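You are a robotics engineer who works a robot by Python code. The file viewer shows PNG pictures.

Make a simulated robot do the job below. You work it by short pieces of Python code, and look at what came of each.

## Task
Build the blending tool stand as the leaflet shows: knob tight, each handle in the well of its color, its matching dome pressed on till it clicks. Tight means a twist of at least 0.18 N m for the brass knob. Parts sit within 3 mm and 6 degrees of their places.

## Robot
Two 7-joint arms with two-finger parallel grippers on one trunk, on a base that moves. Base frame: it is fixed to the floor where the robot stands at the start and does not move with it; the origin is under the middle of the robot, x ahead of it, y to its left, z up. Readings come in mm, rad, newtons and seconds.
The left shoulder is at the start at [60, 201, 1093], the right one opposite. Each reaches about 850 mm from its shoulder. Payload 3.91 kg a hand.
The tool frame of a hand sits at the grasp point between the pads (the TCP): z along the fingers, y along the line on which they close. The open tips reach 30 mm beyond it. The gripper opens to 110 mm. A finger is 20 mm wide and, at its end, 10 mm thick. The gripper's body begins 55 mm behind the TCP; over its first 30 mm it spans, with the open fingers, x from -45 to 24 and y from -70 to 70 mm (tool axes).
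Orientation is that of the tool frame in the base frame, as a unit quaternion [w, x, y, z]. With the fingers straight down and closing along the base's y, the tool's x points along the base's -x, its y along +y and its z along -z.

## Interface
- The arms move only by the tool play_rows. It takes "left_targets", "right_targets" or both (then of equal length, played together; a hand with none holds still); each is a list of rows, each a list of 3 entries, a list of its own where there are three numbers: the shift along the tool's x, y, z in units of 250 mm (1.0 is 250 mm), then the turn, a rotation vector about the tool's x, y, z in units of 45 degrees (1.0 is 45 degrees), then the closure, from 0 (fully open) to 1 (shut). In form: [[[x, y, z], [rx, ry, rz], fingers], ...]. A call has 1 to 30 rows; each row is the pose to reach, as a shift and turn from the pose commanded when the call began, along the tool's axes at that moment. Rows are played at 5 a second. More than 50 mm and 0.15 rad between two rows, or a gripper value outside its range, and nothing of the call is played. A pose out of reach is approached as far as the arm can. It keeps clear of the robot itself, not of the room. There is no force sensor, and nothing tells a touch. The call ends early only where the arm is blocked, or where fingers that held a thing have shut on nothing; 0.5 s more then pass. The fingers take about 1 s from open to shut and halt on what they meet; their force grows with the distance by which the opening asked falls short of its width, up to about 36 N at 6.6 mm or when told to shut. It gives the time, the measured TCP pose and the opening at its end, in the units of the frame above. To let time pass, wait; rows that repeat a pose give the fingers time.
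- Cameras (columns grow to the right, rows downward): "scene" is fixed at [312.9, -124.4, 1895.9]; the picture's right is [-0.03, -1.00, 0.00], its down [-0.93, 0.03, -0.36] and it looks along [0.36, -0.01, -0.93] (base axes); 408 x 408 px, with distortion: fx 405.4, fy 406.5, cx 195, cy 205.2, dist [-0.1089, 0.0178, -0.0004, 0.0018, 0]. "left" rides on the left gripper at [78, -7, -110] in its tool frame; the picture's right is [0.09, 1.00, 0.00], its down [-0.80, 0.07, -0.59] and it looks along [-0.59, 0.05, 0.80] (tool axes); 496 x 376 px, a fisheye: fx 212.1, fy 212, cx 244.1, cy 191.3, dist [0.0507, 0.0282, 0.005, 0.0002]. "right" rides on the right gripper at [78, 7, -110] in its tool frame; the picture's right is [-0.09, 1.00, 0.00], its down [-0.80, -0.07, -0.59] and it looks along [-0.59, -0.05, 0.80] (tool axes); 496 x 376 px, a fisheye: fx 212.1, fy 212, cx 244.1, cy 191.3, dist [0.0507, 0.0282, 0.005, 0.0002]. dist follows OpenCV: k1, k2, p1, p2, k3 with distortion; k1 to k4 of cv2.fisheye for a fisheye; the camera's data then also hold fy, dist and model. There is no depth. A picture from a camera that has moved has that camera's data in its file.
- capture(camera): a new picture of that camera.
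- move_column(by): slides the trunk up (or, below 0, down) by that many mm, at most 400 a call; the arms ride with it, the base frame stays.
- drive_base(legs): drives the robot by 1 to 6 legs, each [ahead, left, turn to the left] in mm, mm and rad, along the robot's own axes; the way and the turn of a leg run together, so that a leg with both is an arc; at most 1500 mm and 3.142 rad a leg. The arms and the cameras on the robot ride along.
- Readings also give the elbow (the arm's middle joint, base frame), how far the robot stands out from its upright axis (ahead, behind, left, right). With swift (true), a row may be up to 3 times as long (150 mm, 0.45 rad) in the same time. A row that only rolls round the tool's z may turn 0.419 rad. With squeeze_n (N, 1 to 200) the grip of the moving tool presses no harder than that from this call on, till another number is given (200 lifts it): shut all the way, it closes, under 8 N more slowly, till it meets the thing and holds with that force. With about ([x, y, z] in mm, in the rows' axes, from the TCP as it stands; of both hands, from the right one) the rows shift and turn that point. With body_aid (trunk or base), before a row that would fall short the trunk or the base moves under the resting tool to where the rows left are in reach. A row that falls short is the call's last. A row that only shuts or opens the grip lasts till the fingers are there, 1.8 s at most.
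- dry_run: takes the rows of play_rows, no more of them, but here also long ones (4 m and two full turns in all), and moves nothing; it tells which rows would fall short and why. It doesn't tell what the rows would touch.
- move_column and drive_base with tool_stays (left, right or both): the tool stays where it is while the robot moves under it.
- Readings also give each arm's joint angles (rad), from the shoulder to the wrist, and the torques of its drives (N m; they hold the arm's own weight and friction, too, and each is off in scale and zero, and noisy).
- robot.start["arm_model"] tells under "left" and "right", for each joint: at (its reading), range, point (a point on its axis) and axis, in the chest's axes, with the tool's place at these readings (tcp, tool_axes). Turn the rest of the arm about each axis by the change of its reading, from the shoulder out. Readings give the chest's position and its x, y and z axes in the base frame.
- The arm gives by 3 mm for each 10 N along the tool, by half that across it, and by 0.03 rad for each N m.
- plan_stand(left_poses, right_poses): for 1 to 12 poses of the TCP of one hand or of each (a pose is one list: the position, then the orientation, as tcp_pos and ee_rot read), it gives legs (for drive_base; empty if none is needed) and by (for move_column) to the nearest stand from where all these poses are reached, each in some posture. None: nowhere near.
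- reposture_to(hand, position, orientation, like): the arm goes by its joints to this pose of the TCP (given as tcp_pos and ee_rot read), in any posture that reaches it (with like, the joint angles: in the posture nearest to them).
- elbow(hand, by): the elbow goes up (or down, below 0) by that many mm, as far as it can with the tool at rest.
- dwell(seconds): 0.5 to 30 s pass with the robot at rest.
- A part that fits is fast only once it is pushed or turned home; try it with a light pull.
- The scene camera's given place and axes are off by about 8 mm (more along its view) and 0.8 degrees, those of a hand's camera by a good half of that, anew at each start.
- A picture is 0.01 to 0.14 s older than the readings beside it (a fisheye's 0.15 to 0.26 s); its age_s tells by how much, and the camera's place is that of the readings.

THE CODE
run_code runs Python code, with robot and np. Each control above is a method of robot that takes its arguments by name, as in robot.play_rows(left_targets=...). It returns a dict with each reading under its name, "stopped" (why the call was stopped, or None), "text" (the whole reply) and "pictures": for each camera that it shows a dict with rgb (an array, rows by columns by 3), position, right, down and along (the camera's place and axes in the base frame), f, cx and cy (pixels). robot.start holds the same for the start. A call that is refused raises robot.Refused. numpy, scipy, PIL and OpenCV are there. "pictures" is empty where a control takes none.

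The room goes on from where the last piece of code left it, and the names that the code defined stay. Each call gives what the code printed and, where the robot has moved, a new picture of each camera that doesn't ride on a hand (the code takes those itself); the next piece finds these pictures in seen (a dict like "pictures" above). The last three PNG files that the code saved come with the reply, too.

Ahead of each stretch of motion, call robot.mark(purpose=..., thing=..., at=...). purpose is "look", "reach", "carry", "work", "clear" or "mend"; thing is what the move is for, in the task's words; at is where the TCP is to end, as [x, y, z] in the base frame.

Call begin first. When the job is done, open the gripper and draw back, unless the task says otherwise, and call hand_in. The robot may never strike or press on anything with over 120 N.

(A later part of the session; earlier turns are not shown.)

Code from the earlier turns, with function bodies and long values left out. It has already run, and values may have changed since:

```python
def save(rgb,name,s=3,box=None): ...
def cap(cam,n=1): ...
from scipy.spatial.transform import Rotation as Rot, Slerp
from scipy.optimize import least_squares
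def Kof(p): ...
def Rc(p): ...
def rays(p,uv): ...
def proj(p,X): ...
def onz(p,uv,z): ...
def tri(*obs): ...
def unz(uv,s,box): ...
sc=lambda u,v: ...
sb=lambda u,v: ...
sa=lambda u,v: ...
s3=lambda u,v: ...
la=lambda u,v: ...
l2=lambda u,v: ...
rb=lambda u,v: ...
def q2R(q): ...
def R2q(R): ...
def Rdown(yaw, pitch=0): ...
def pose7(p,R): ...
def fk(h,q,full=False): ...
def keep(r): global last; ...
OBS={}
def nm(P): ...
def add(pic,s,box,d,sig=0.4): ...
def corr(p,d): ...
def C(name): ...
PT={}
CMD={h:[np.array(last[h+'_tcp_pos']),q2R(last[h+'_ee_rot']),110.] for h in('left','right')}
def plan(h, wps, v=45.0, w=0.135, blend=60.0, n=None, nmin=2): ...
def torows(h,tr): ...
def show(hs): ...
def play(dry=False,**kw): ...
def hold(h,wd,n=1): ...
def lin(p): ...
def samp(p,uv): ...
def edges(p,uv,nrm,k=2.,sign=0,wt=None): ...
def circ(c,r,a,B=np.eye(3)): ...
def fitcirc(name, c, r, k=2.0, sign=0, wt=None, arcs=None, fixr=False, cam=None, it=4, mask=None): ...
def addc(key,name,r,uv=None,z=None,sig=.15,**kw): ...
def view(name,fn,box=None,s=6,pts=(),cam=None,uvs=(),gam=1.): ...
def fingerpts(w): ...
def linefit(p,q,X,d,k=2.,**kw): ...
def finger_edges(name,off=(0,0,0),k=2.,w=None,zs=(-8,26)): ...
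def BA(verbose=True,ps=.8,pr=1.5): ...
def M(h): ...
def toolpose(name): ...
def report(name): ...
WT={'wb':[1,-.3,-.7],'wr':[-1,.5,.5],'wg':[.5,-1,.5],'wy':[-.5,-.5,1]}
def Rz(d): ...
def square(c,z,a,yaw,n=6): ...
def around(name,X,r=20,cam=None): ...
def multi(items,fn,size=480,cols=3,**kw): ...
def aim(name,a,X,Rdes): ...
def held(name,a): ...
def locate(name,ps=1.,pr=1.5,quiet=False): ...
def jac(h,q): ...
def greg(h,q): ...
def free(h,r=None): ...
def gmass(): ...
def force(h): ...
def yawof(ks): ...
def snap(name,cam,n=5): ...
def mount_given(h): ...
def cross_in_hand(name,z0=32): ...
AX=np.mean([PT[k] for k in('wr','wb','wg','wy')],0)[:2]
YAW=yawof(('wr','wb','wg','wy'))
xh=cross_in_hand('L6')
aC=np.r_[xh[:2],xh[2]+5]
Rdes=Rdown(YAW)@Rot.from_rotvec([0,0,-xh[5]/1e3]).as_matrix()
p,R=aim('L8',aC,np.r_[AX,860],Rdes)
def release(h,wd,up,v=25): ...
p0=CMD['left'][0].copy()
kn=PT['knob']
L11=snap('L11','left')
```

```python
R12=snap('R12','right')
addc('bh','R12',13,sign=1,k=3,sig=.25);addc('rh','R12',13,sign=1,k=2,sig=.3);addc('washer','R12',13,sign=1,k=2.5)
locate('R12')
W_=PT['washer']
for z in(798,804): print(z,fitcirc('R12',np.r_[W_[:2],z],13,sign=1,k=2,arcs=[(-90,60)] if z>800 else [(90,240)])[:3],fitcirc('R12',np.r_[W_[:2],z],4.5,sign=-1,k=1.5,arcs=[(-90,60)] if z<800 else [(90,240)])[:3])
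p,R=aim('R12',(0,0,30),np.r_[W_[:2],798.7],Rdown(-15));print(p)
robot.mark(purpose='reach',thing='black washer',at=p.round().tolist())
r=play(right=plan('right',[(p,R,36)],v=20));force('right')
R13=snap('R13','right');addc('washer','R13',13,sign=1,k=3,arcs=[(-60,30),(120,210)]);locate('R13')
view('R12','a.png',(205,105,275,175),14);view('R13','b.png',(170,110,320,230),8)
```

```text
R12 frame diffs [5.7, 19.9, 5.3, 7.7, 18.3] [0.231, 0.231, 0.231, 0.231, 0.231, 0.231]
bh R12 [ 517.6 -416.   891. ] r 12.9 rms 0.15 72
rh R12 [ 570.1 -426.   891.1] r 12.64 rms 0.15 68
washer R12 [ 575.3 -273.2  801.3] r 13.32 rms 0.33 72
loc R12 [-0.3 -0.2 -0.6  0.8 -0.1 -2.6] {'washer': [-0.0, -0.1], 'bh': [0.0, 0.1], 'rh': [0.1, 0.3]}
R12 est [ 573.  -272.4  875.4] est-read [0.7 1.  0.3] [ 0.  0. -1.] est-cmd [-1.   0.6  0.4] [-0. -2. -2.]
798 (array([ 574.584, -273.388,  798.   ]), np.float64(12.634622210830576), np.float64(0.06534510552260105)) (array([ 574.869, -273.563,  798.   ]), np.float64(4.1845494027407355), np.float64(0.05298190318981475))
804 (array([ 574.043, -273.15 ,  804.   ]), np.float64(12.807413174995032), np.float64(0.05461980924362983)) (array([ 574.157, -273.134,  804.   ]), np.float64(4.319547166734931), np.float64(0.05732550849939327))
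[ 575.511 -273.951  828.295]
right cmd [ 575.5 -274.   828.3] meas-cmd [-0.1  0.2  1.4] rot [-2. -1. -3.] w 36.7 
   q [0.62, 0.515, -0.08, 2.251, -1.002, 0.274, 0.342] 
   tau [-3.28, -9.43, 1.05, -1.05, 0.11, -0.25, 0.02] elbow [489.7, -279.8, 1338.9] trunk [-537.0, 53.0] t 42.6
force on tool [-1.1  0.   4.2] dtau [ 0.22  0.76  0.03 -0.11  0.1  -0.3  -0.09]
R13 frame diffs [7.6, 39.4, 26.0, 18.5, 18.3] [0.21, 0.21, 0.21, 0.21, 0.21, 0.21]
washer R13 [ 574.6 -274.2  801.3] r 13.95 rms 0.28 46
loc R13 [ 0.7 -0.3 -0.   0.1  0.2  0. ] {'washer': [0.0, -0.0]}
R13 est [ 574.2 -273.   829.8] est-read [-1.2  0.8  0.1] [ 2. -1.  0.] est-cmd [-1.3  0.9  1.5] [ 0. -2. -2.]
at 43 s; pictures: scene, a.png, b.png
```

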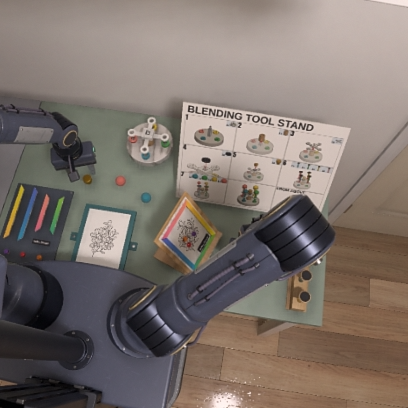

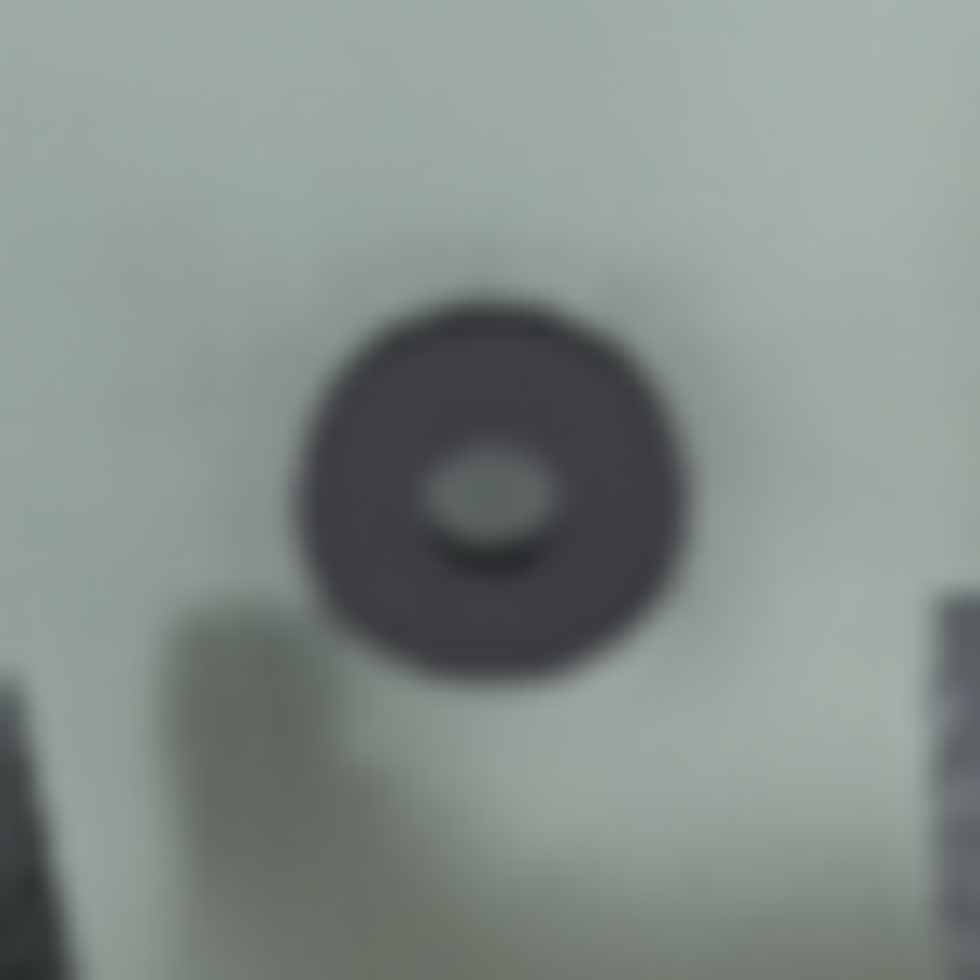

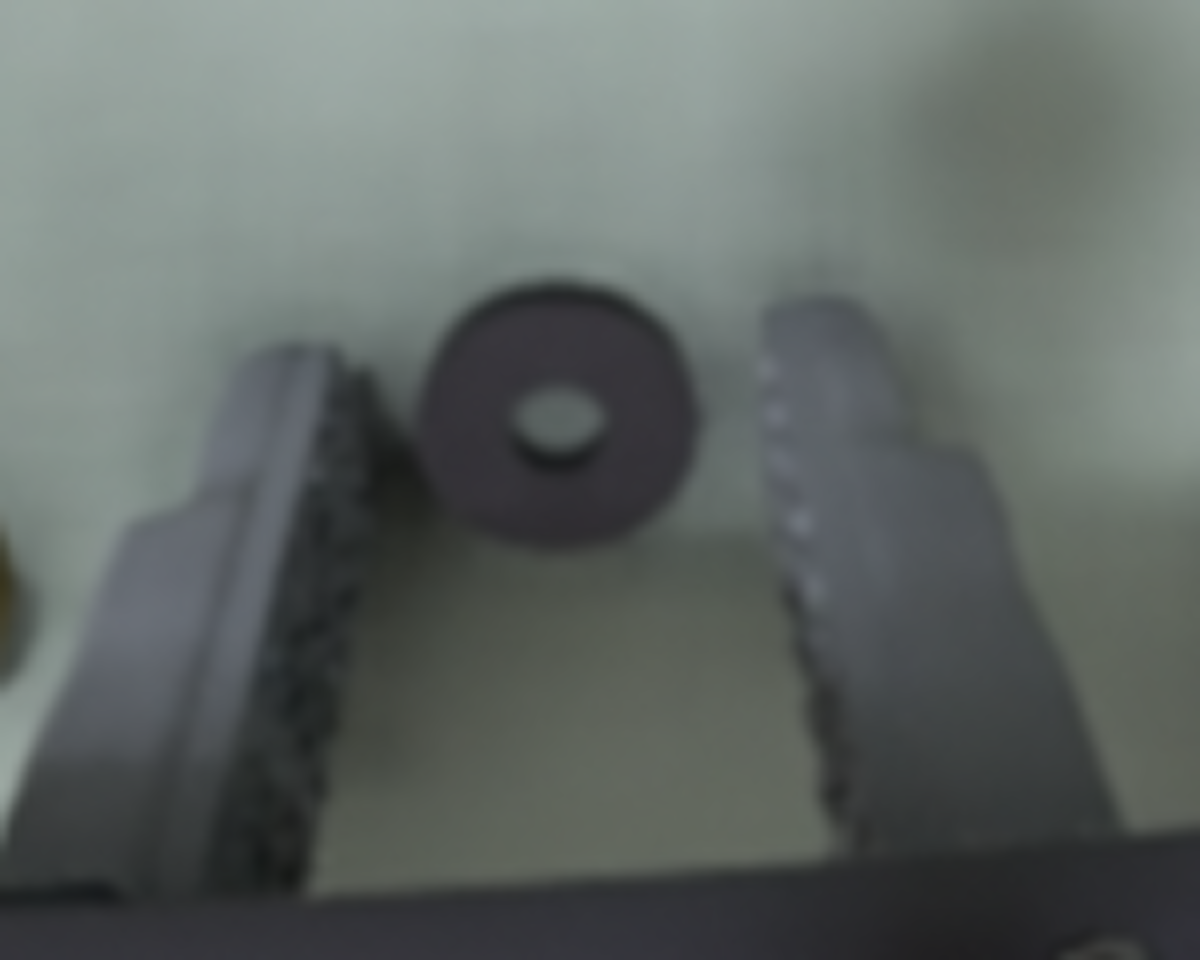

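```python
p=CMD['right'][0]+[0,0,1.1];R=CMD['right'][1]
r=play(right=[(p,R,32),(p,R,0)],squeeze_n=15);force('right')
R14=snap('R14','right');view('R14','b.png',(170,110,320,230),8)
def washer_in_hand(name):
    m=M('right')
    for z in(31,26.5):
        print(z,fitcirc(name,(0,0,z),13,sign=1,k=2,cam=m,arcs=[(-65,65)] if z>29 else [(115,245)])[:3],fitcirc(name,(0,0,z),4.4,sign=-1,k=1.5,cam=m,arcs=[(-75,75)] if z<29 else [(105,255)])[:3])
washer_in_hand('R13');washer_in_hand('R14')
```

```text
right cmd [ 575.5 -274.   829.4] meas-cmd [-0.4  0.2  0.3] rot [-2. -1. -3.] w 24.7 
   q [0.618, 0.513, -0.082, 2.255, -1.002, 0.271, 0.344] 
   tau [-2.49, -9.3, 1.28, -0.69, 0.19, 0.07, 0.01] elbow [488.1, -276.2, 1336.4] trunk [-537.0, 53.0] t 43.9
force on tool [-0.  -0.5  3.1] dtau [ 1.01  0.85  0.26  0.24  0.18  0.02 -0.1 ]
R14 frame diffs [1.5, 6.8, 9.1, 10.8, 25.5] [0.223, 0.223, 0.223, 0.223, 0.223, 0.223]
31 (array([ 0.017, -0.024, 31.   ]), np.float64(12.64568030998894), np.float64(0.08031589297989648)) (array([-0.646, -0.117, 31.   ]), np.float64(3.96741347877881), np.float64(0.06714941315016737))
26.5 (array([ 0.206, -0.455, 26.5  ]), np.float64(13.232557309503159), np.float64(0.1180599238613734)) (array([ 0.139,  0.068, 26.5  ]), np.float64(4.111491257965959), np.float64(0.10564231099024884))
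31 (array([-0.391,  0.006, 31.   ]), np.float64(12.808941485896593), np.float64(0.1179642669186756)) (array([-0.88 , -0.004, 31.   ]), np.float64(3.958744514326716), np.float64(0.0358850915332365))
26.5 (array([ 1.111, -0.841, 26.5  ]), np.float64(14.464575235883451), np.float64(0.23988481305880766)) (array([-0.09 ,  0.137, 26.5  ]), np.float64(4.083137600684322), np.float64(0.08470355650974144))
at 44 s; pictures: scene, b.png
```

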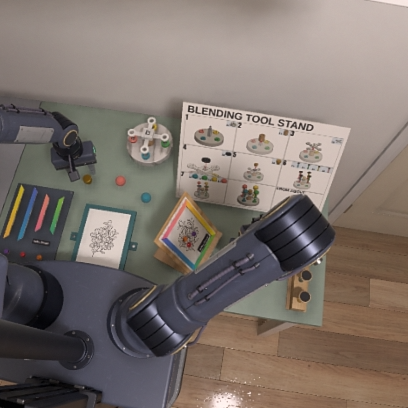

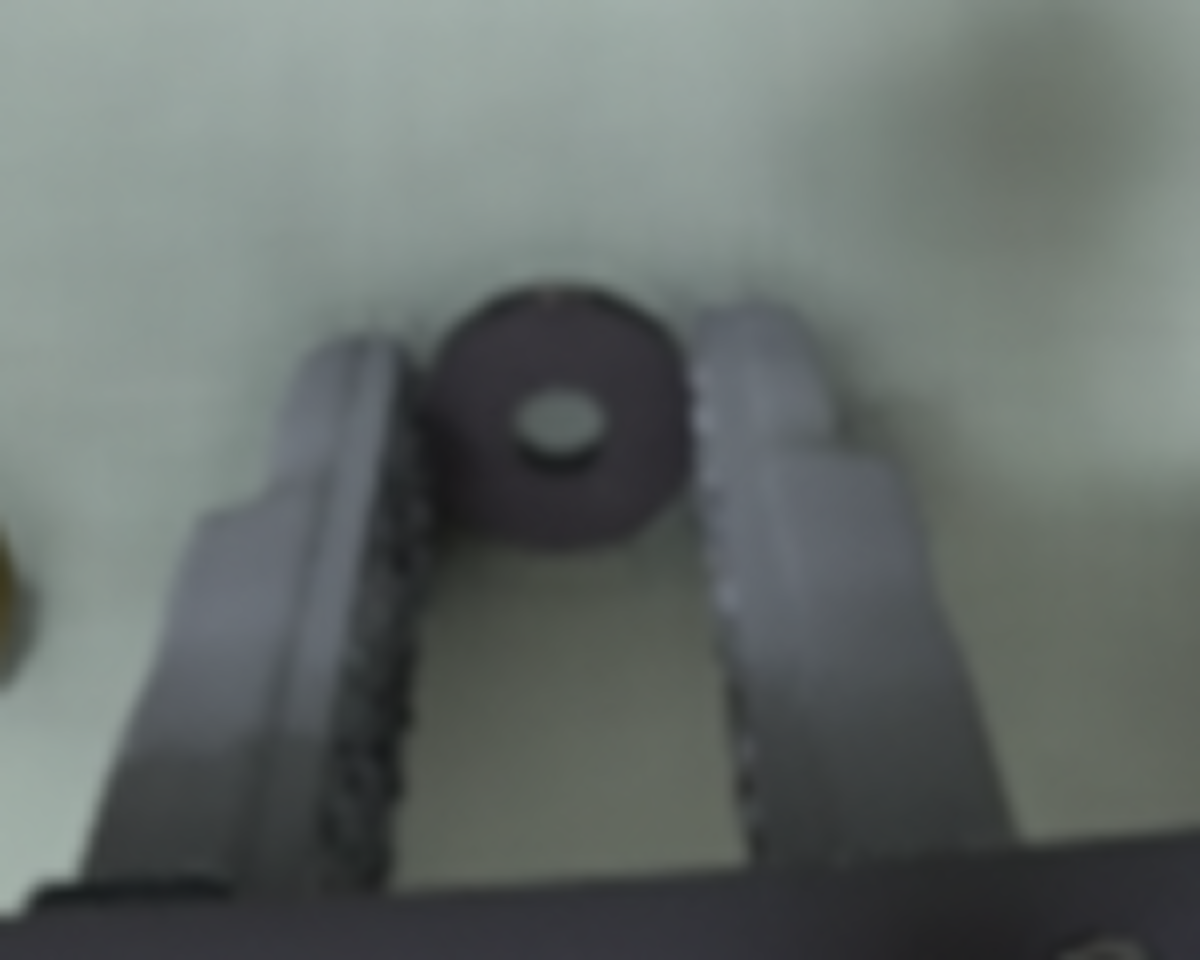

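```python
robot.mark(purpose='carry',thing='black washer',at=[952,-4,907])
aW=(-0.15,0.05,30.5)
p0=CMD['right'][0].copy();p,R=aim('R7',aW,np.r_[AX,925],Rdown(-12))
tr=plan('right',[(p0+[0,0,130],None,None),((640,-205,1045),None,None),((p[0]-8,p[1],1045),R,None),(p,R,None)],blend=[60,60,70],v=[40,45,45,30])
r=play(right=tr);free('right')
R15=snap('R15','right');L12=snap('L12','left');washer_in_hand('R15')
view('R15','a.png',(150,50,340,230),7);view('L12','b.png',(0,135,150,300),7)
```

```text
right cmd [953.1  -5.3 955.6] meas-cmd [ 0.2  3.7 -1.2] rot [-1.  0. -1.] w 24.4 
   q [-0.119, 1.108, 0.452, 1.03, -0.761, 1.295, 0.684] 
   tau [-6.42, -16.94, 3.78, -4.35, 0.08, -0.06, 0.12] elbow [687.4, -142.1, 1247.0] trunk [-537.0, 53.0] t 48.1
R15 frame diffs [10.8, 25.3, 18.8, 28.9, 18.9] [0.211, 0.211, 0.211, 0.211, 0.211, 0.211]
L12 frame diffs [11.3, 4.8, 10.5, 12.3, 1.9] [0.223, 0.223, 0.223, 0.223, 0.223, 0.223]
31 (array([-0.118,  0.021, 31.   ]), np.float64(12.547311316519599), np.float64(0.1463114255307016)) (array([-1.178,  0.274, 31.   ]), np.float64(3.7294159180658415), np.float64(0.2790084265735347))
26.5 (array([-0.436, -0.078, 26.5  ]), np.float64(12.774721114597686), np.float64(0.4664775100349865)) (array([-0.346,  0.085, 26.5  ]), np.float64(4.3920078699052425), np.float64(0.2564208499280389))
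at 48 s; pictures: scene, a.png, b.png
```

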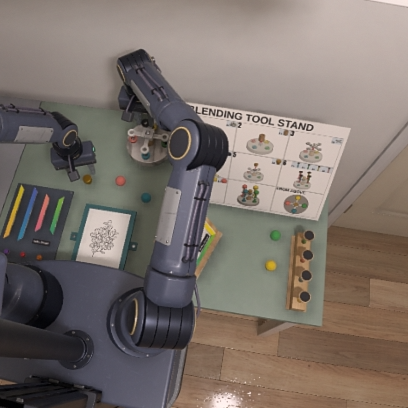

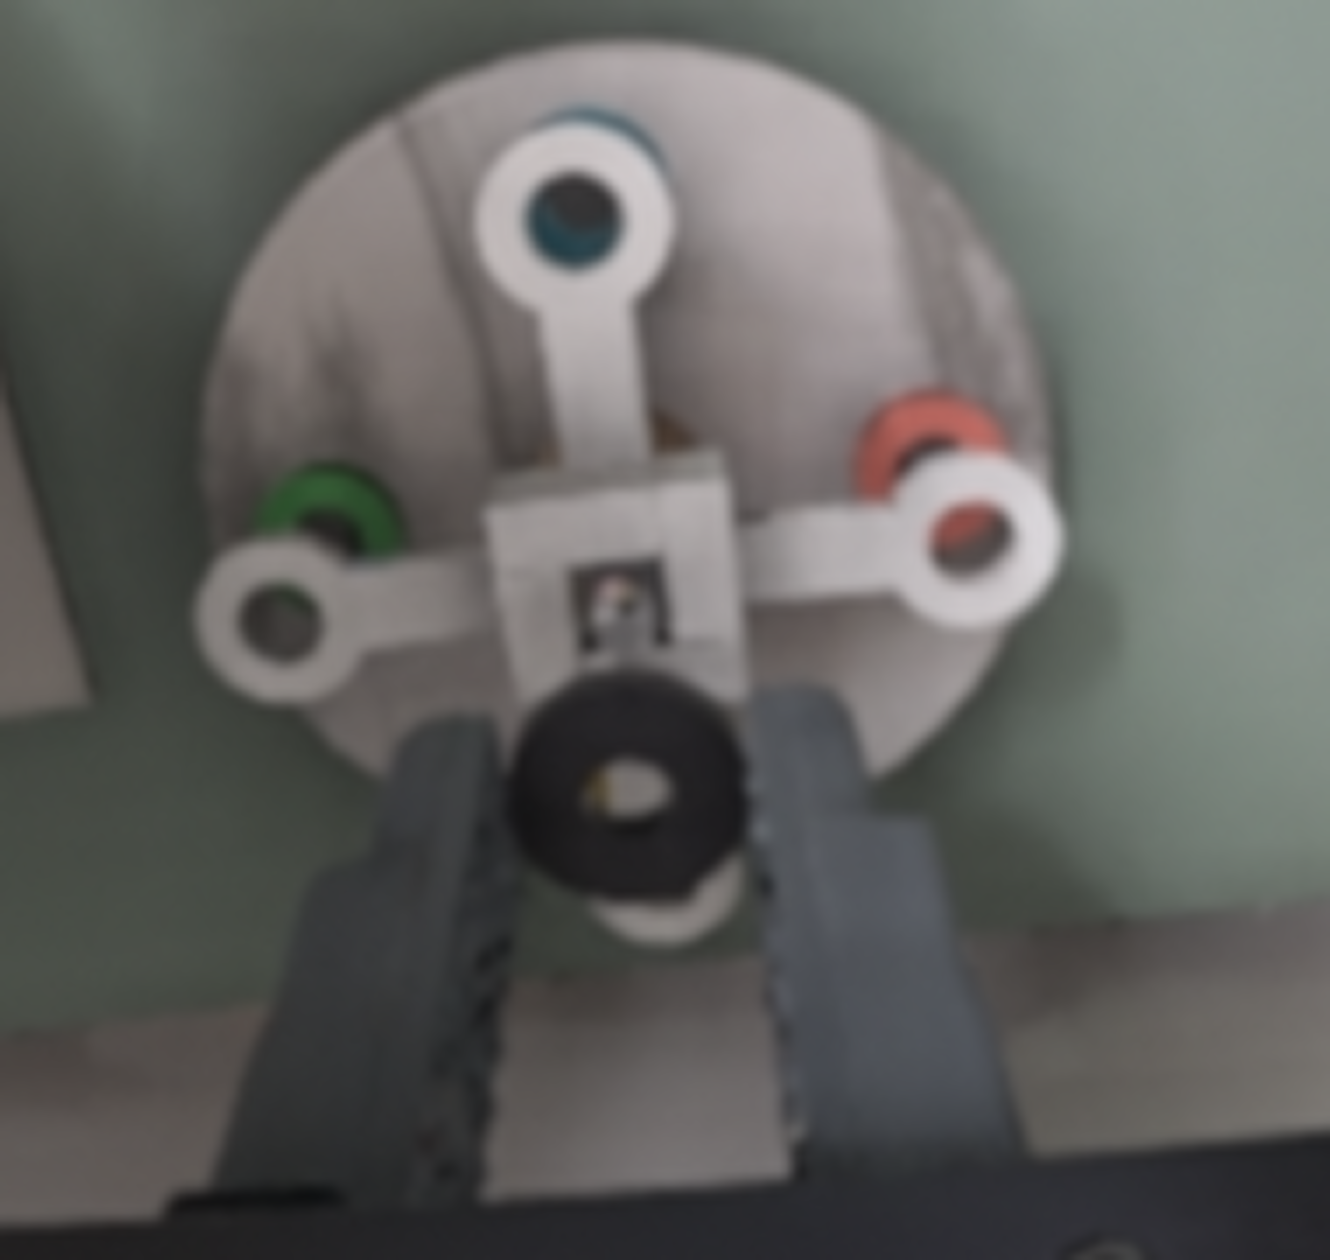

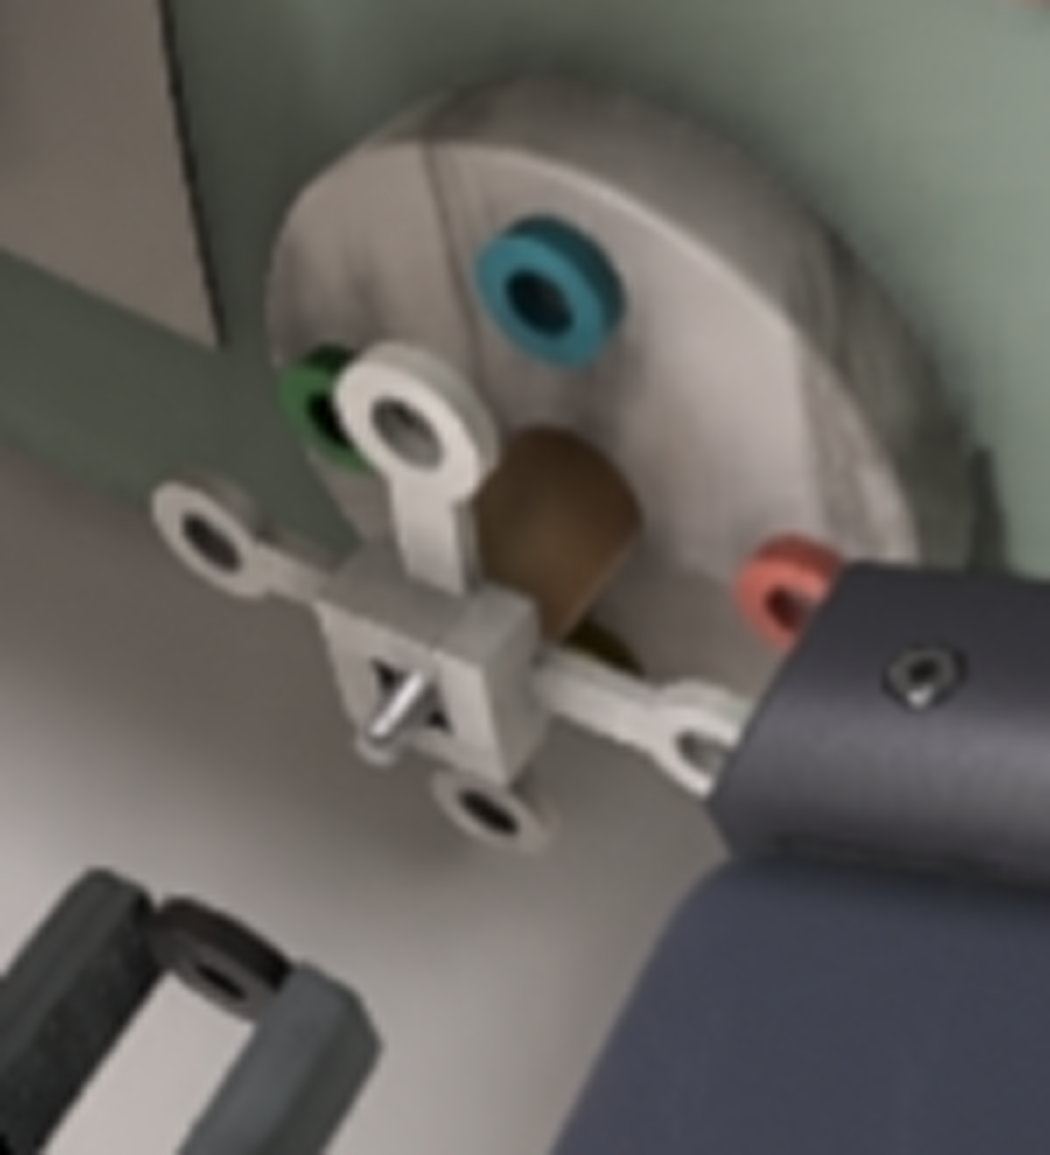

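```python
for k in 'brgy': PT['r'+k]=np.r_[PT['w'+k][:2],865.7]
ang={'b':169.3,'r':79.3,'g':-100.7,'y':-10.7}
def rings(name,ks='brg',k=3,sig=.2):
    for c in ks:
        addc('r'+c,name,6.4,sign=1,k=k,sig=sig)
addc('wb','L9',12.35,wt=WT['wb'],k=2,arcs=[(110,230)],fixr=True,sig=.3);addc('wr','L9',12.9,wt=WT['wr'],k=2,arcs=[(90,320)],fixr=True,sig=.3);addc('wg','L9',12.6,wt=WT['wg'],k=2,arcs=[(30,250)],fixr=True,sig=.3)
add('L9',7,(150,50),dict(stud=(677,912)),.3);add('L8',7,(150,50),dict(stud=(668,838)),.4);add('L10',7,(150,50),dict(stud=(664,702)),.3)
addc('wr','L10',12.9,wt=WT['wr'],k=3,arcs=[(110,280)],fixr=True,sig=.4);addc('wg','L10',12.6,wt=WT['wg'],k=3,arcs=[(60,230)],fixr=True,sig=.4)
rings('L10','brgy');rings('R15')
add('R15',7,(150,50),dict(stud=(623,641)),.4)
addc('wr','R15',12.9,wt=WT['wr'],k=3,arcs=[(110,280)],fixr=True,sig=.4);addc('wg','R15',12.6,wt=WT['wg'],k=3,arcs=[(60,230)],fixr=True,sig=.4)
add('L12',7,(0,135),dict(stud=(375,748),rb=(408,432),rg=(210,545),ry=(486,812),wb=(549,292),foot=(219,347,.6),k1=(312,601),k2=(478,670),k3=(503,784)),.35)
add('L10',7,(150,50),dict(foot=(66,649,.6),k1=(549,557),k2=(793,570),k3=(768,785),k4=(542,771)),.35)
add('R15',7,(150,50),dict(foot=(92,704,.6),k1=(484,508),k2=(730,474)),.35)
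add('L7',3,(0,0),dict(foot=(490,416)),.6);add('R5',3,(0,0),dict(foot=(521,424)),.6);add('R6',3,(0,0),dict(foot=(472,485)),.6);add('R8',3,(0,0),dict(foot=(428,557)),.6)
addc('rivet','L12',3,sign=-1,k=2,sig=.3);addc('knob','L12',13,wt=[-1,0,1],k=3,sig=.5)
BA(['wr','wb','wg','wy','stud','rb','rr','rg','ry','k1','k2','k3','knob'])
AX=np.mean([PT[k] for k in('wr','wb','wg','wy')],0)[:2];print(AX,np.mean([PT['r'+k] for k in 'brgy'],0),yawof(['r'+k for k in 'brgy']))
report('R15');print(held('R15',aW))
print('washer top by both',tri((C('R15'),proj(M('right'),(-0.15,0.05,26.5))[0]),(C('L12'),unz((220,978),7,(0,135)))))
```

```text
wb L9 [903.2   5.8 829.2] r 12.35 rms 0.15 30
wr L9 [960.5  45.3 830.1] r 12.9 rms 0.57 58
wg L9 [942.7 -52.6 830.4] r 12.6 rms 0.32 55
wr L10 [961.2  45.9 830.1] r 12.9 rms 0.25 43
wg L10 [942.7 -52.6 830.4] r 12.6 rms 0.23 43
rb L10 [903.3   5.7 865.7] r 6.32 rms 0.1 72
rr L10 [961.8  45.7 865.7] r 6.29 rms 0.38 72
rg L10 [943.4 -52.8 865.7] r 6.48 rms 0.08 72
ry L10 [1001.7  -13.   865.7] r 6.51 rms 0.12 72
rb R15 [904.5   4.4 865.7] r 6.12 rms 0.06 72
rr R15 [961.5  43.5 865.7] r 5.71 rms 0.33 72
rg R15 [943.9 -53.5 865.7] r 6.21 rms 0.05 72
wr R15 [962.3  44.1 830.1] r 12.9 rms 0.33 43
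wg R15 [944.  -53.6 830.4] r 12.6 rms 0.24 43
rivet L12 [795.5 229.  804.9] r 3.09 rms 0.1 72
knob L12 [833.7 180.8 820.7] r 13.03 rms 0.31 68
L0 rms 0.24 [0.2 0.1 0.3 0.7 0.6 0.5] []
L1 rms 0.16 [-0.2  0.3 -0.4 -0.7 -0.6  0.4] []
L10 rms 0.23 [-0.2 -0.4  0.5  0.3 -0.2 -0.3] [('stud', array([0.1, 0.9]))]
L12 rms 0.19 [-0.5  0.3 -0.2 -0.3 -0.6 -0.5] []
L5 rms 0.14 [-1.3 -2.5 -0.3  0.4 -1.   0.4] []
L7 rms 0.16 [-0.4  0.2 -0.  -0.2 -0.7  0.4] []
L8 rms 0.25 [ 0.8  0.7  0.  -0.2  1.2  0.1] []
L9 rms 0.16 [-0.2  0.1 -0.4 -0.2 -0.1  0. ] []
R0 rms 0.2 [ 0.6 -0.5 -0.4  0.3  1.5  0.9] []
R1 rms 0.2 [-0.3 -0.4 -0.7 -0.4  0.8 -0.1] []
R10 rms 0.23 [ 0.2 -0.1  1.3 -0.   0.8  0.1] []
R12 rms 0.11 [-0.3 -0.2 -0.4  0.7 -0.2 -1.9] []
R13 rms 0.01 [ 0.6 -0.2 -0.   0.1  0.3  0. ] []
R15 rms 0.22 [ 0.4 -0.7 -1.   0.9  0.2  0.2] []
R2 rms 0.23 [-0.3  1.4  1.4 -0.7 -0.7 -0.4] []
R4 rms 0.14 [ 0.2 -0.  -1.   0.5 -0.7 -0.8] []
R5 rms 0.19 [-0.4  0.5 -0.1  0.2  0.2 -1.7] []
R6 rms 0.16 [ 1.   0.1  0.3 -0.2  0.4 -0.2] []
R7 rms 0.05 [ 1.   0.5  0.4 -0.6  0.3  0.9] []
R8 rms 0.16 [ 0.1 -0.  -0.4  0.3  0.   0.2] []
R9 rms 0.12 [ 0.1 -1.4  2.5 -0.1 -0.7 -0.3] []
S0 rms 0.14  []
fingers left 89 0.23
fingers right 124 0.38
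scene [-0.6 -2.8 -6.9  8.1  3.5 -8.9] sd [2.4 2.6 1.1 2.3 2.  0.9]
left [-1.2  0.8 -3.9  5.4 -1.3  7.4] sd [0.3 0.4 0.5 1.8 1.5 0.8]
right [2.4 1.2 2.2 3.2 4.1 6.3] sd [0.2 0.4 0.4 1.6 1.3 0.7]
FB [-0.26   0.295 -0.31  -0.533] [array([  80.771,   -7.665, -112.929]), array([  73.326,    9.24 , -108.397])]
wr [961.   45.5 829.7]; wb [903.    5.4 828.8]; wg [942.6 -52.9 830.4]; wy [1001.2  -13.2  829.7]; stud [952.1  -3.6 887.8]; rb [903.2   5.3 865.5]; rr [956.5  43.1 876.1]; rg [942.6 -52.6 866.6]; ry [1000.6  -13.1  866.5]; k1 [933.5 -16.4 877.4]; k2 [938.7  14.7 877.3]; k3 [969.9   8.9 877.5]; knob [833.6 180.1 820.8]; 
[951.948  -3.797] [950.74   -4.331 868.668] -9.545531352936932
R15 est [953.3  -2.8 955.2] est-read [ 0.  -1.2  0.8] [-2. -2.  1.] est-cmd [ 0.2  2.5 -0.4] [-3. -2. -0.]
[953.404  -2.693 924.664]
washer top by both (array([952.405,  -2.228, 930.832]), [0.13, 0.13])
at 48 s; pictures: none, as the robot has not moved
```

```python
RW={'b':[1,0,0],'r':[0,.5,.5],'g':[.5,0,.5],'y':[0,0,1]}
def rings(name,ks='brg',k=3,sig=.2):
    for c in ks: addc('r'+c,name,6.4,wt=RW[c],k=k,sig=sig)
def rigid_rings(z=866.3):
    def mod(x): return {c:np.r_[x[:2]+50.05*np.array([np.cos(np.radians(ang[c]+x[2])),np.sin(np.radians(ang[c]+x[2]))]),x[3]] for c in 'brgy'}
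    cs={n_:C(n_) for c in 'brgy' for n_ in OBS['r'+c]}
    s=least_squares(lambda x:np.concatenate([(proj(cs[n_],X)[0]-o[0])/o[1] for c,X in mod(x).items() for n_,o in OBS['r'+c].items()]),np.r_[AX,0,z],loss='soft_l1')
    for c,X in mod(s.x).items(): PT['r'+c]=X
    print('rings',s.x.round(2))
PT['rr']=np.r_[PT['wr'][:2],866.3];rings('L10','brgy');rings('R15');rigid_rings();locate('R15')
AX=np.array([951.95,-3.7]);aW=(-0.25,0.05,30.)
p,R=aim('R15',aW,np.r_[AX,891],Rdown(-12))
r=play(right=plan('right',[(p,R,None)],v=15));r=keep(robot.dwell(seconds=.5));show(['right']);force('right')
R16=snap('R16','right');L13=snap('L13','left');rings('R16');locate('R16');print(held('R16',aW))
view('R16','a.png',(150,50,340,230),7);view('L13','b.png',(20,200,110,290),12)
```

```text
rb L10 [903.1   5.4 865.5] r 6.28 rms 0.1 72
rr L10 [961.1  45.2 866.3] r 6.25 rms 0.38 72
rg L10 [942.7 -52.7 866.6] r 6.44 rms 0.08 72
ry L10 [1000.6  -13.1  866.5] r 6.47 rms 0.12 72
rb R15 [903.3   5.2 865.5] r 6.11 rms 0.06 72
rr R15 [960.2  44.2 866.3] r 5.7 rms 0.33 72
rg R15 [942.5 -52.5 866.6] r 6.19 rms 0.05 72
rings [952.22  -3.9    0.08 865.52]
loc R15 [ 0.5 -0.2 -2.4  0.6  0.5  0.7] {'wr': [-0.1, -0.4], 'wg': [-0.1, -0.3], 'stud': [-0.2, -0.8], 'rb': [-0.1, -0.1], 'rr': [0.6, 0.4], 'rg': [0.0, -0.0], 'foot': [0.2, -0.4], 'k1': [0.1, 0.2], 'k2': [-0.5, 0.1]}
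R15 est [953.   -2.5 956.6] est-read [-0.3 -0.9  2.2] [-2. -3.  1.] est-cmd [-0.1  2.8  1. ] [-3. -2. -0.]
right cmd [951.8  -6.5 920. ] meas-cmd [-0.5  0.6 -0.7] rot [ 4.  1. -1.] w 24.4 
   q [-0.099, 1.148, 0.428, 1.063, -0.775, 1.218, 0.695] 
   tau [-5.89, -16.77, 3.59, -3.75, 0.06, 0.22, 0.05] elbow [689.9, -141.4, 1237.6] trunk [-537.0, 53.0] t 49.4
right cmd [951.8  -6.5 920. ] meas-cmd [-0.6  0.6 -0.7] rot [ 4.  3. -1.] w 24.4 
   q [-0.099, 1.148, 0.428, 1.063, -0.775, 1.218, 0.695] 
   tau [-6.33, -16.54, 3.42, -4.08, 0.06, 0.31, 0.08] elbow [689.9, -141.4, 1237.6] trunk [-537.0, 53.0] t 49.9
force on tool [ 1.3  0.8 -0. ] dtau [ 0.13  0.47 -0.41  0.08 -0.02  0.37 -0.04]
R16 frame diffs [15.1, 27.9, 21.3, 3.1, 30.4] [0.232, 0.232, 0.232, 0.232, 0.232, 0.232]
L13 frame diffs [11.3, 1.6, 23.0, 15.3, 7.0] [0.245, 0.245, 0.245, 0.245, 0.245, 0.245]
rb R16 [902.6   4.9 865.5] r 6.22 rms 0.1 72
rr R16 [961.   44.6 865.5] r 6.33 rms 0.11 72
rg R16 [942.5 -53.5 865.5] r 6.43 rms 0.11 72
loc R16 [ 0.5  0.3 -0.1 -0.   0.6 -0.2] {'rb': [-0.1, 0.1], 'rr': [0.1, -0.0], 'rg': [0.0, -0.0]}
R16 est [951.3  -4.6 920. ] est-read [0.1 1.3 0.7] [-3. -3.  2.] est-cmd [-0.5  1.9  0. ] [ 1. -0.  1.]
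[951.466  -4.5   889.985]
at 50 s; pictures: scene, a.png, b.png
```

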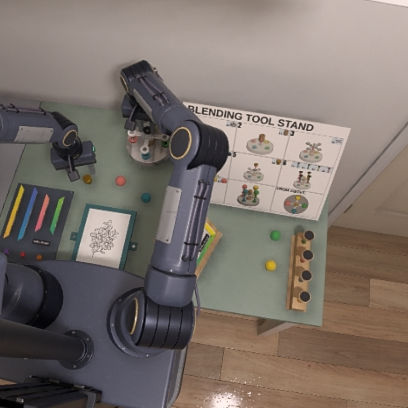

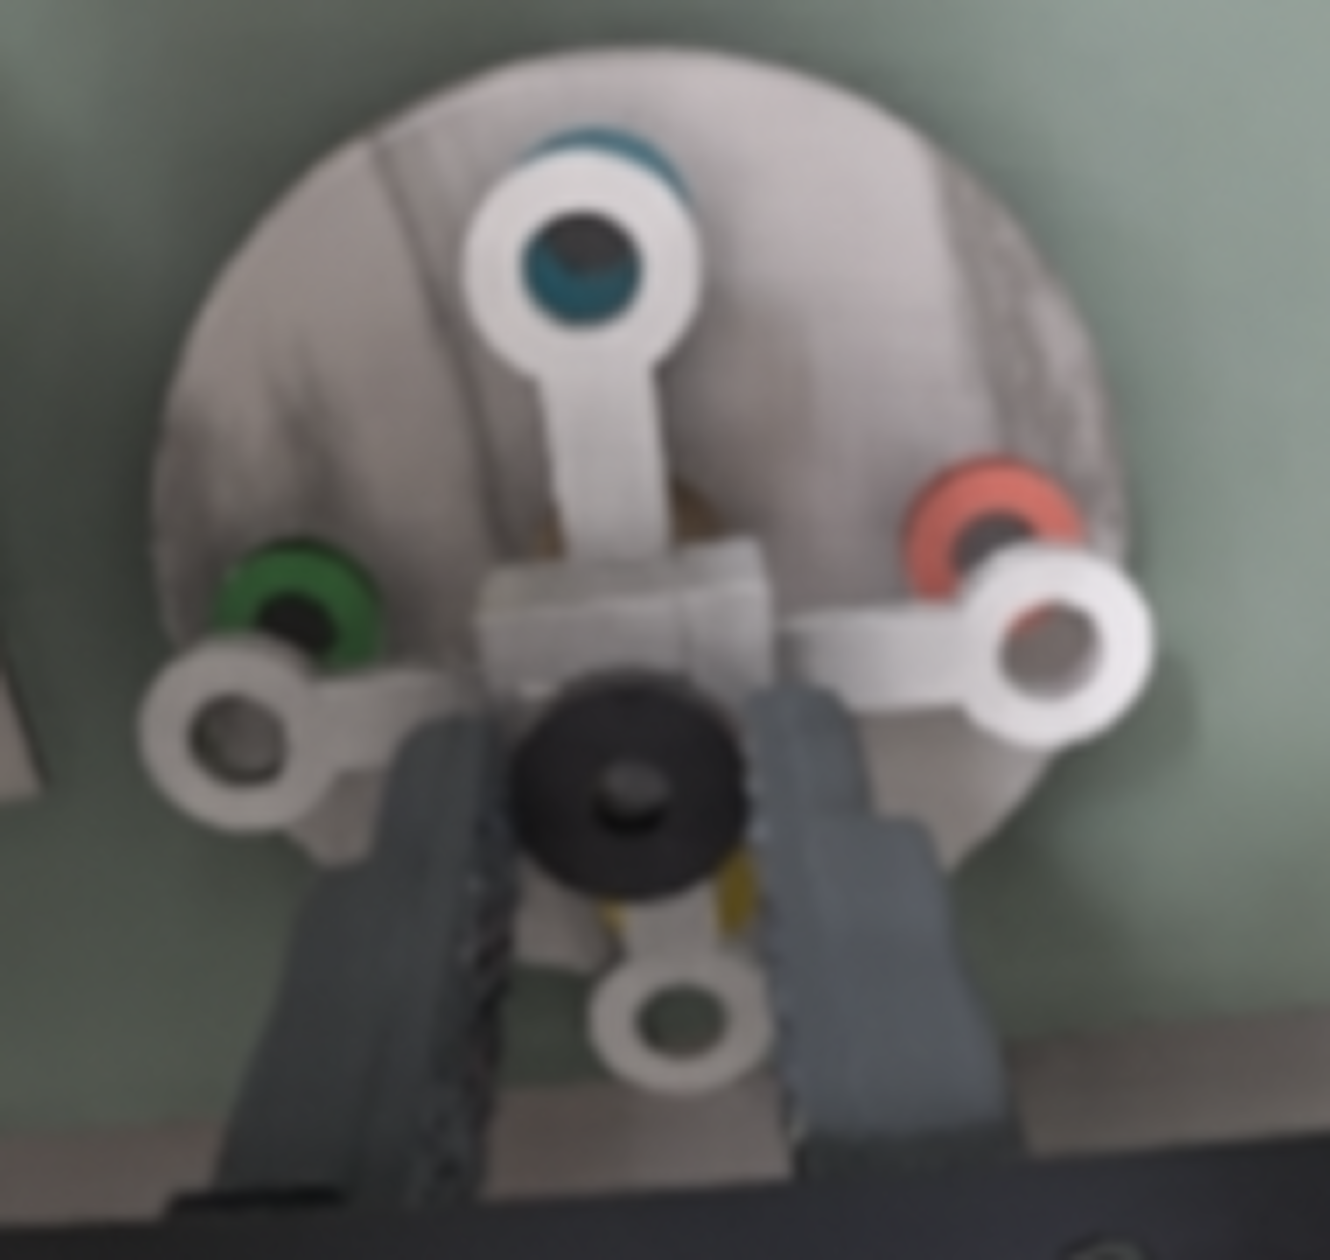

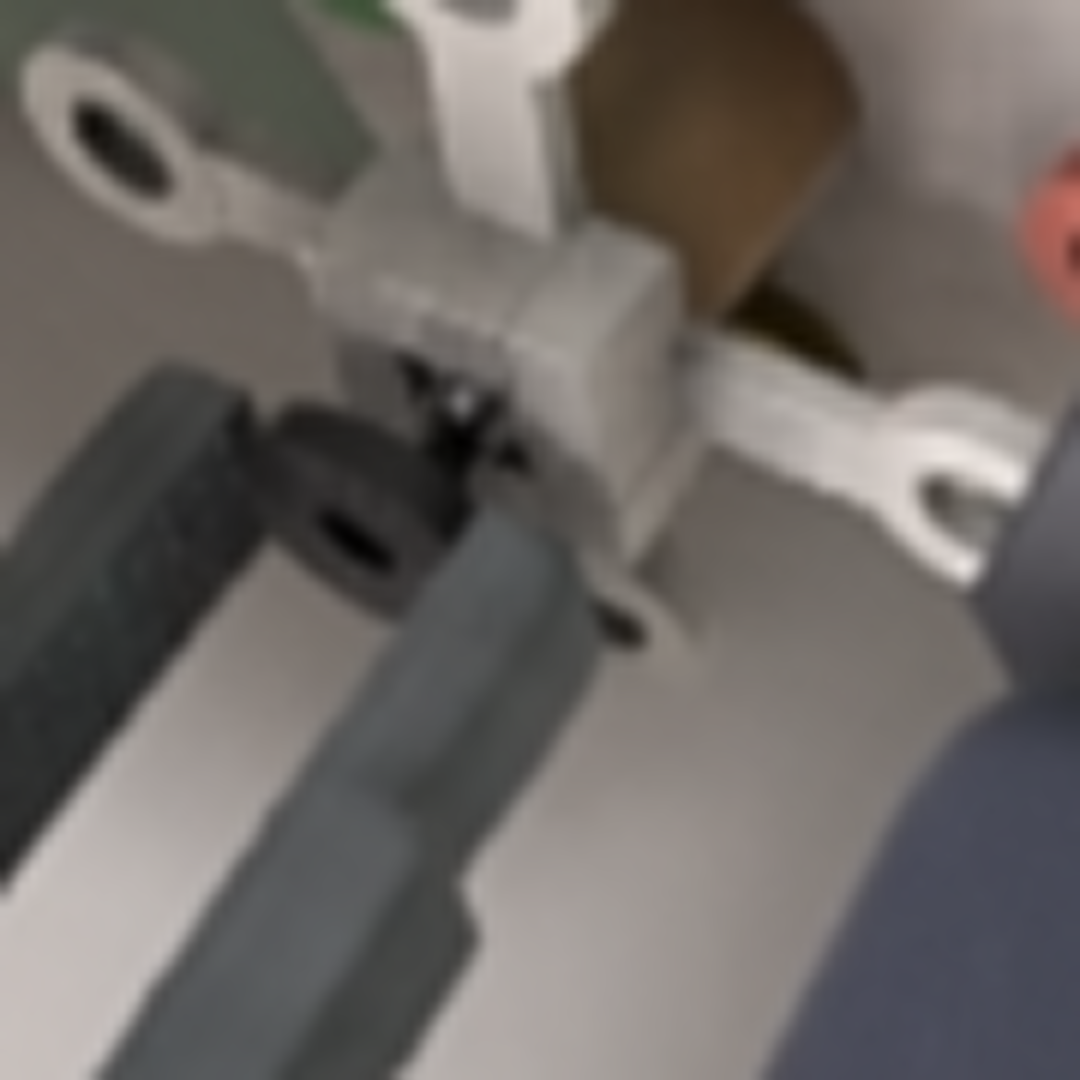

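```python
rings('R16','y');locate('R16');print(held('R16',aW));free('right')
p,R=aim('R16',aW,np.r_[AX,877.3],Rdown(-12));print(p-CMD['right'][0])
tr=[(p+[0,0,z],R,0) for z in(12.4,11.5,9.5,6.5,3.5,1,0)]
r=play(right=tr);force('right')
R17=snap('R17','right');L14=snap('L14','left');rings('R17');locate('R17');print(held('R17',aW))
view('R17','a.png',(150,50,340,230),7);view('L14','b.png',(20,200,110,290),12)
```

```text
ry R16 [1001.4  -13.3  865.5] r 6.31 rms 0.09 72
loc R16 [ 0.5  0.3 -0.1  0.   0.8 -0.5] {'rb': [-0.1, 0.1], 'rr': [0.1, 0.0], 'rg': [-0.0, -0.0], 'ry': [0.1, -0.0]}
R16 est [951.3  -4.6 920. ] est-read [0.1 1.3 0.7] [-3. -3.  2.] est-cmd [-0.5  1.9 -0. ] [ 1. -0.  1.]
[951.476  -4.46  889.969]
[  0.416   0.877 -12.669]
right cmd [952.2  -5.6 907.3] meas-cmd [-0.5  1.7  0.5] rot [-1. -4.  2.] w 24.4 
   q [-0.099, 1.162, 0.415, 1.072, -0.785, 1.19, 0.703] 
   tau [-5.52, -15.91, 2.18, -4.54, -0.43, 0.16, 0.1] elbow [693.3, -138.5, 1229.2] trunk [-537.0, 53.0] t 51.4
force on tool [-2.   1.7  2.3] dtau [ 0.82  0.66 -1.22 -0.5  -0.48 -0.15  0.02]
R17 frame diffs [1.5, 10.4, 5.4, 3.3, 4.7] [0.234, 0.234, 0.234, 0.234, 0.234, 0.234]
L14 frame diffs [5.6, 4.9, 8.4, 22.8, 8.3] [0.247, 0.247, 0.247, 0.247, 0.247, 0.247]
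rb R17 [902.8   5.4 865.5] r 6.2 rms 0.14 72
rr R17 [961.2  45.2 865.5] r 6.37 rms 0.14 72
rg R17 [942.8 -52.8 865.5] r 6.42 rms 0.09 72
loc R17 [-0.   0.3 -0.2 -0.   0.1 -0.2] {'rb': [-0.0, 0.1], 'rr': [0.1, -0.1], 'rg': [-0.1, -0.0]}
R17 est [951.3  -4.1 909.8] est-read [-0.4 -0.2  2. ] [1. 1. 1.] est-cmd [-0.9  1.5  2.5] [ 0. -3.  3.]
[951.684  -4.107 879.824]
at 51 s; pictures: scene, a.png, b.png
```

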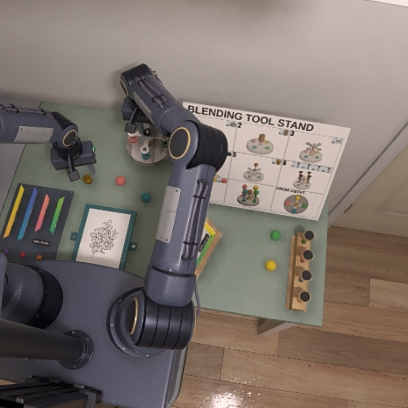

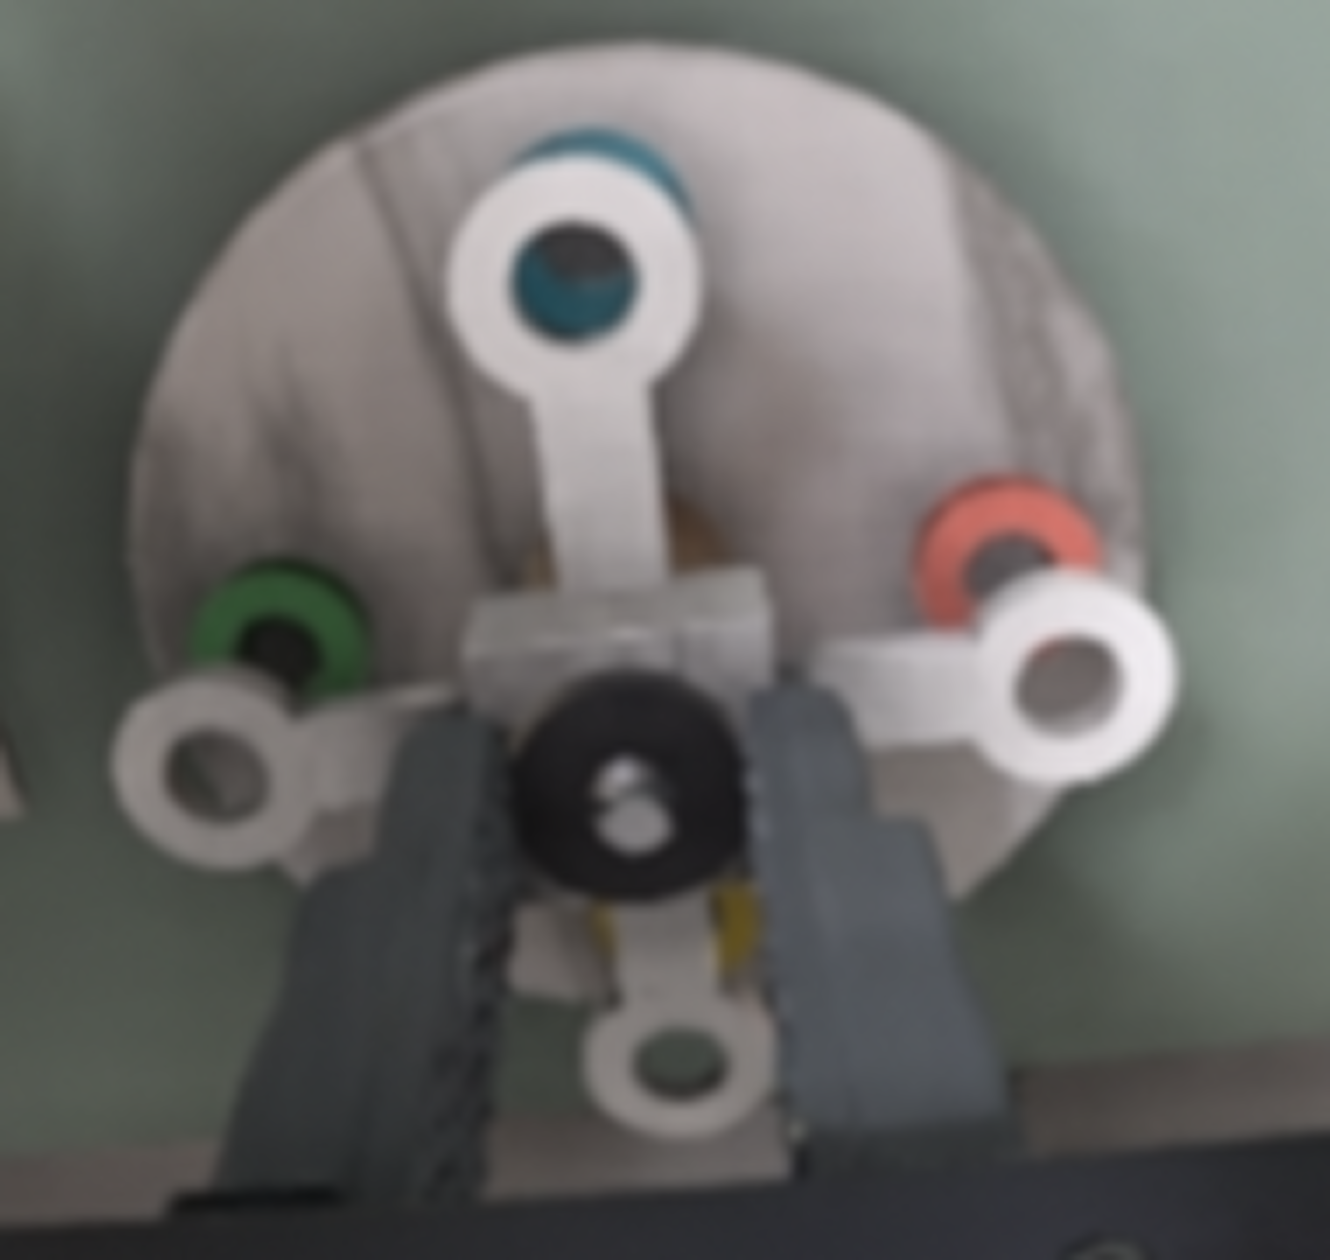

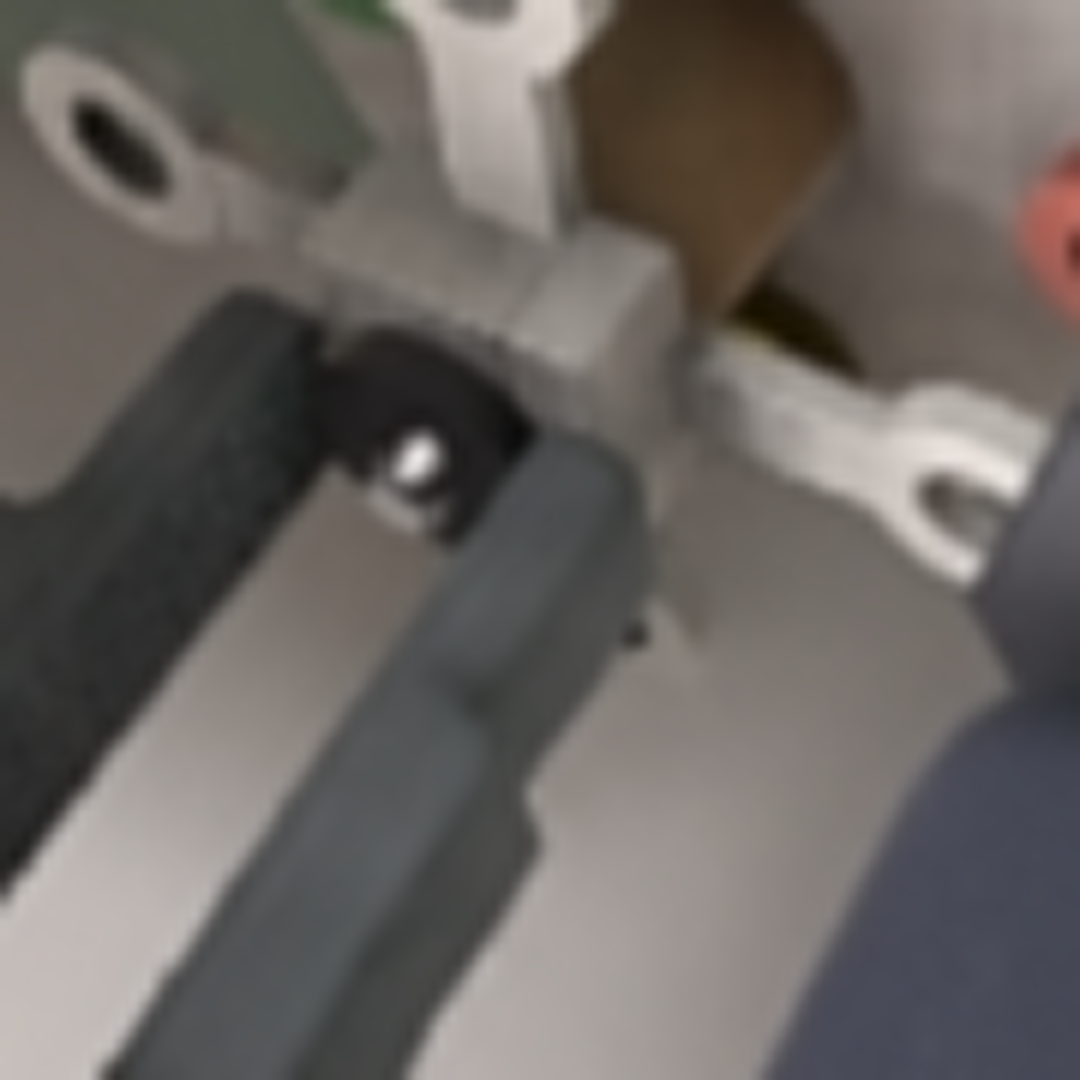

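```python
p0=CMD['right'][0].copy()
robot.mark(purpose='clear',thing='black washer',at=(p0+[0,0,45]).round().tolist())
r=play(right=release('right',48,[0,0,45],v=20));free('right')
R18=snap('R18','right');L15=snap('L15','left')
RH=Rdown(-11,15);aH=np.array([0,0,21.])
def grip_pose(k,up=0): return PT[k]+[0,0,-4+up]-RH@aH
g=grip_pose('bh')
robot.mark(purpose='reach',thing='blue handle',at=g.round().tolist())
tr=plan('right',[((945,-6,1045),None,None),((640,-215,1050),Rdown(-11,8),None),(g+[0,0,100],RH,None),(g+[0,0,45],RH,None)],blend=[60,100,50],v=[45,45,45,30])
play(right=tr,dry=True)
r=play(right=tr);free('right')
R19=snap('R19','right')
view('R18','a.png',(150,50,340,230),7);view('L15','b.png',(20,200,110,290),12);save(R19['rgb'],'c.png',3)
```

```text
right cmd [952.2  -5.6 952.3] meas-cmd [0.1 1.2 0.6] rot [-1. -2.  2.] w 48.6 
   q [-0.124, 1.1, 0.428, 1.047, -0.749, 1.274, 0.681] 
   tau [-6.98, -16.88, 3.87, -4.41, 0.14, 0.06, 0.1] elbow [683.2, -140.2, 1253.2] trunk [-537.0, 53.0] t 53.4
R18 frame diffs [11.2, 11.4, 9.8, 9.7, 10.8] [0.229, 0.229, 0.229, 0.229, 0.229, 0.229]
L15 frame diffs [12.6, 18.7, 6.5, 23.7, 4.8] [0.241, 0.241, 0.241, 0.241, 0.241, 0.241]
dry 19 every row is in reach
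right cmd [ 512.  -416.3  952.2] meas-cmd [-1.  -0.7  1. ] rot [ 0.  6. -4.] w 48.6 
   q [0.899, 0.145, -0.265, 2.004, 0.248, 0.586, -1.375] 
   tau [-2.01, -10.31, 0.79, -4.08, 0.15, -0.07, 0.11] elbow [393.4, -219.7, 1397.5] trunk [-537.0, 53.0] t 57.8
R19 frame diffs [31.8, 32.5, 22.5, 22.9, 33.6] [0.233, 0.233, 0.233, 0.233, 0.233, 0.233]
at 58 s; pictures: scene, a.png, b.png, c.png
```

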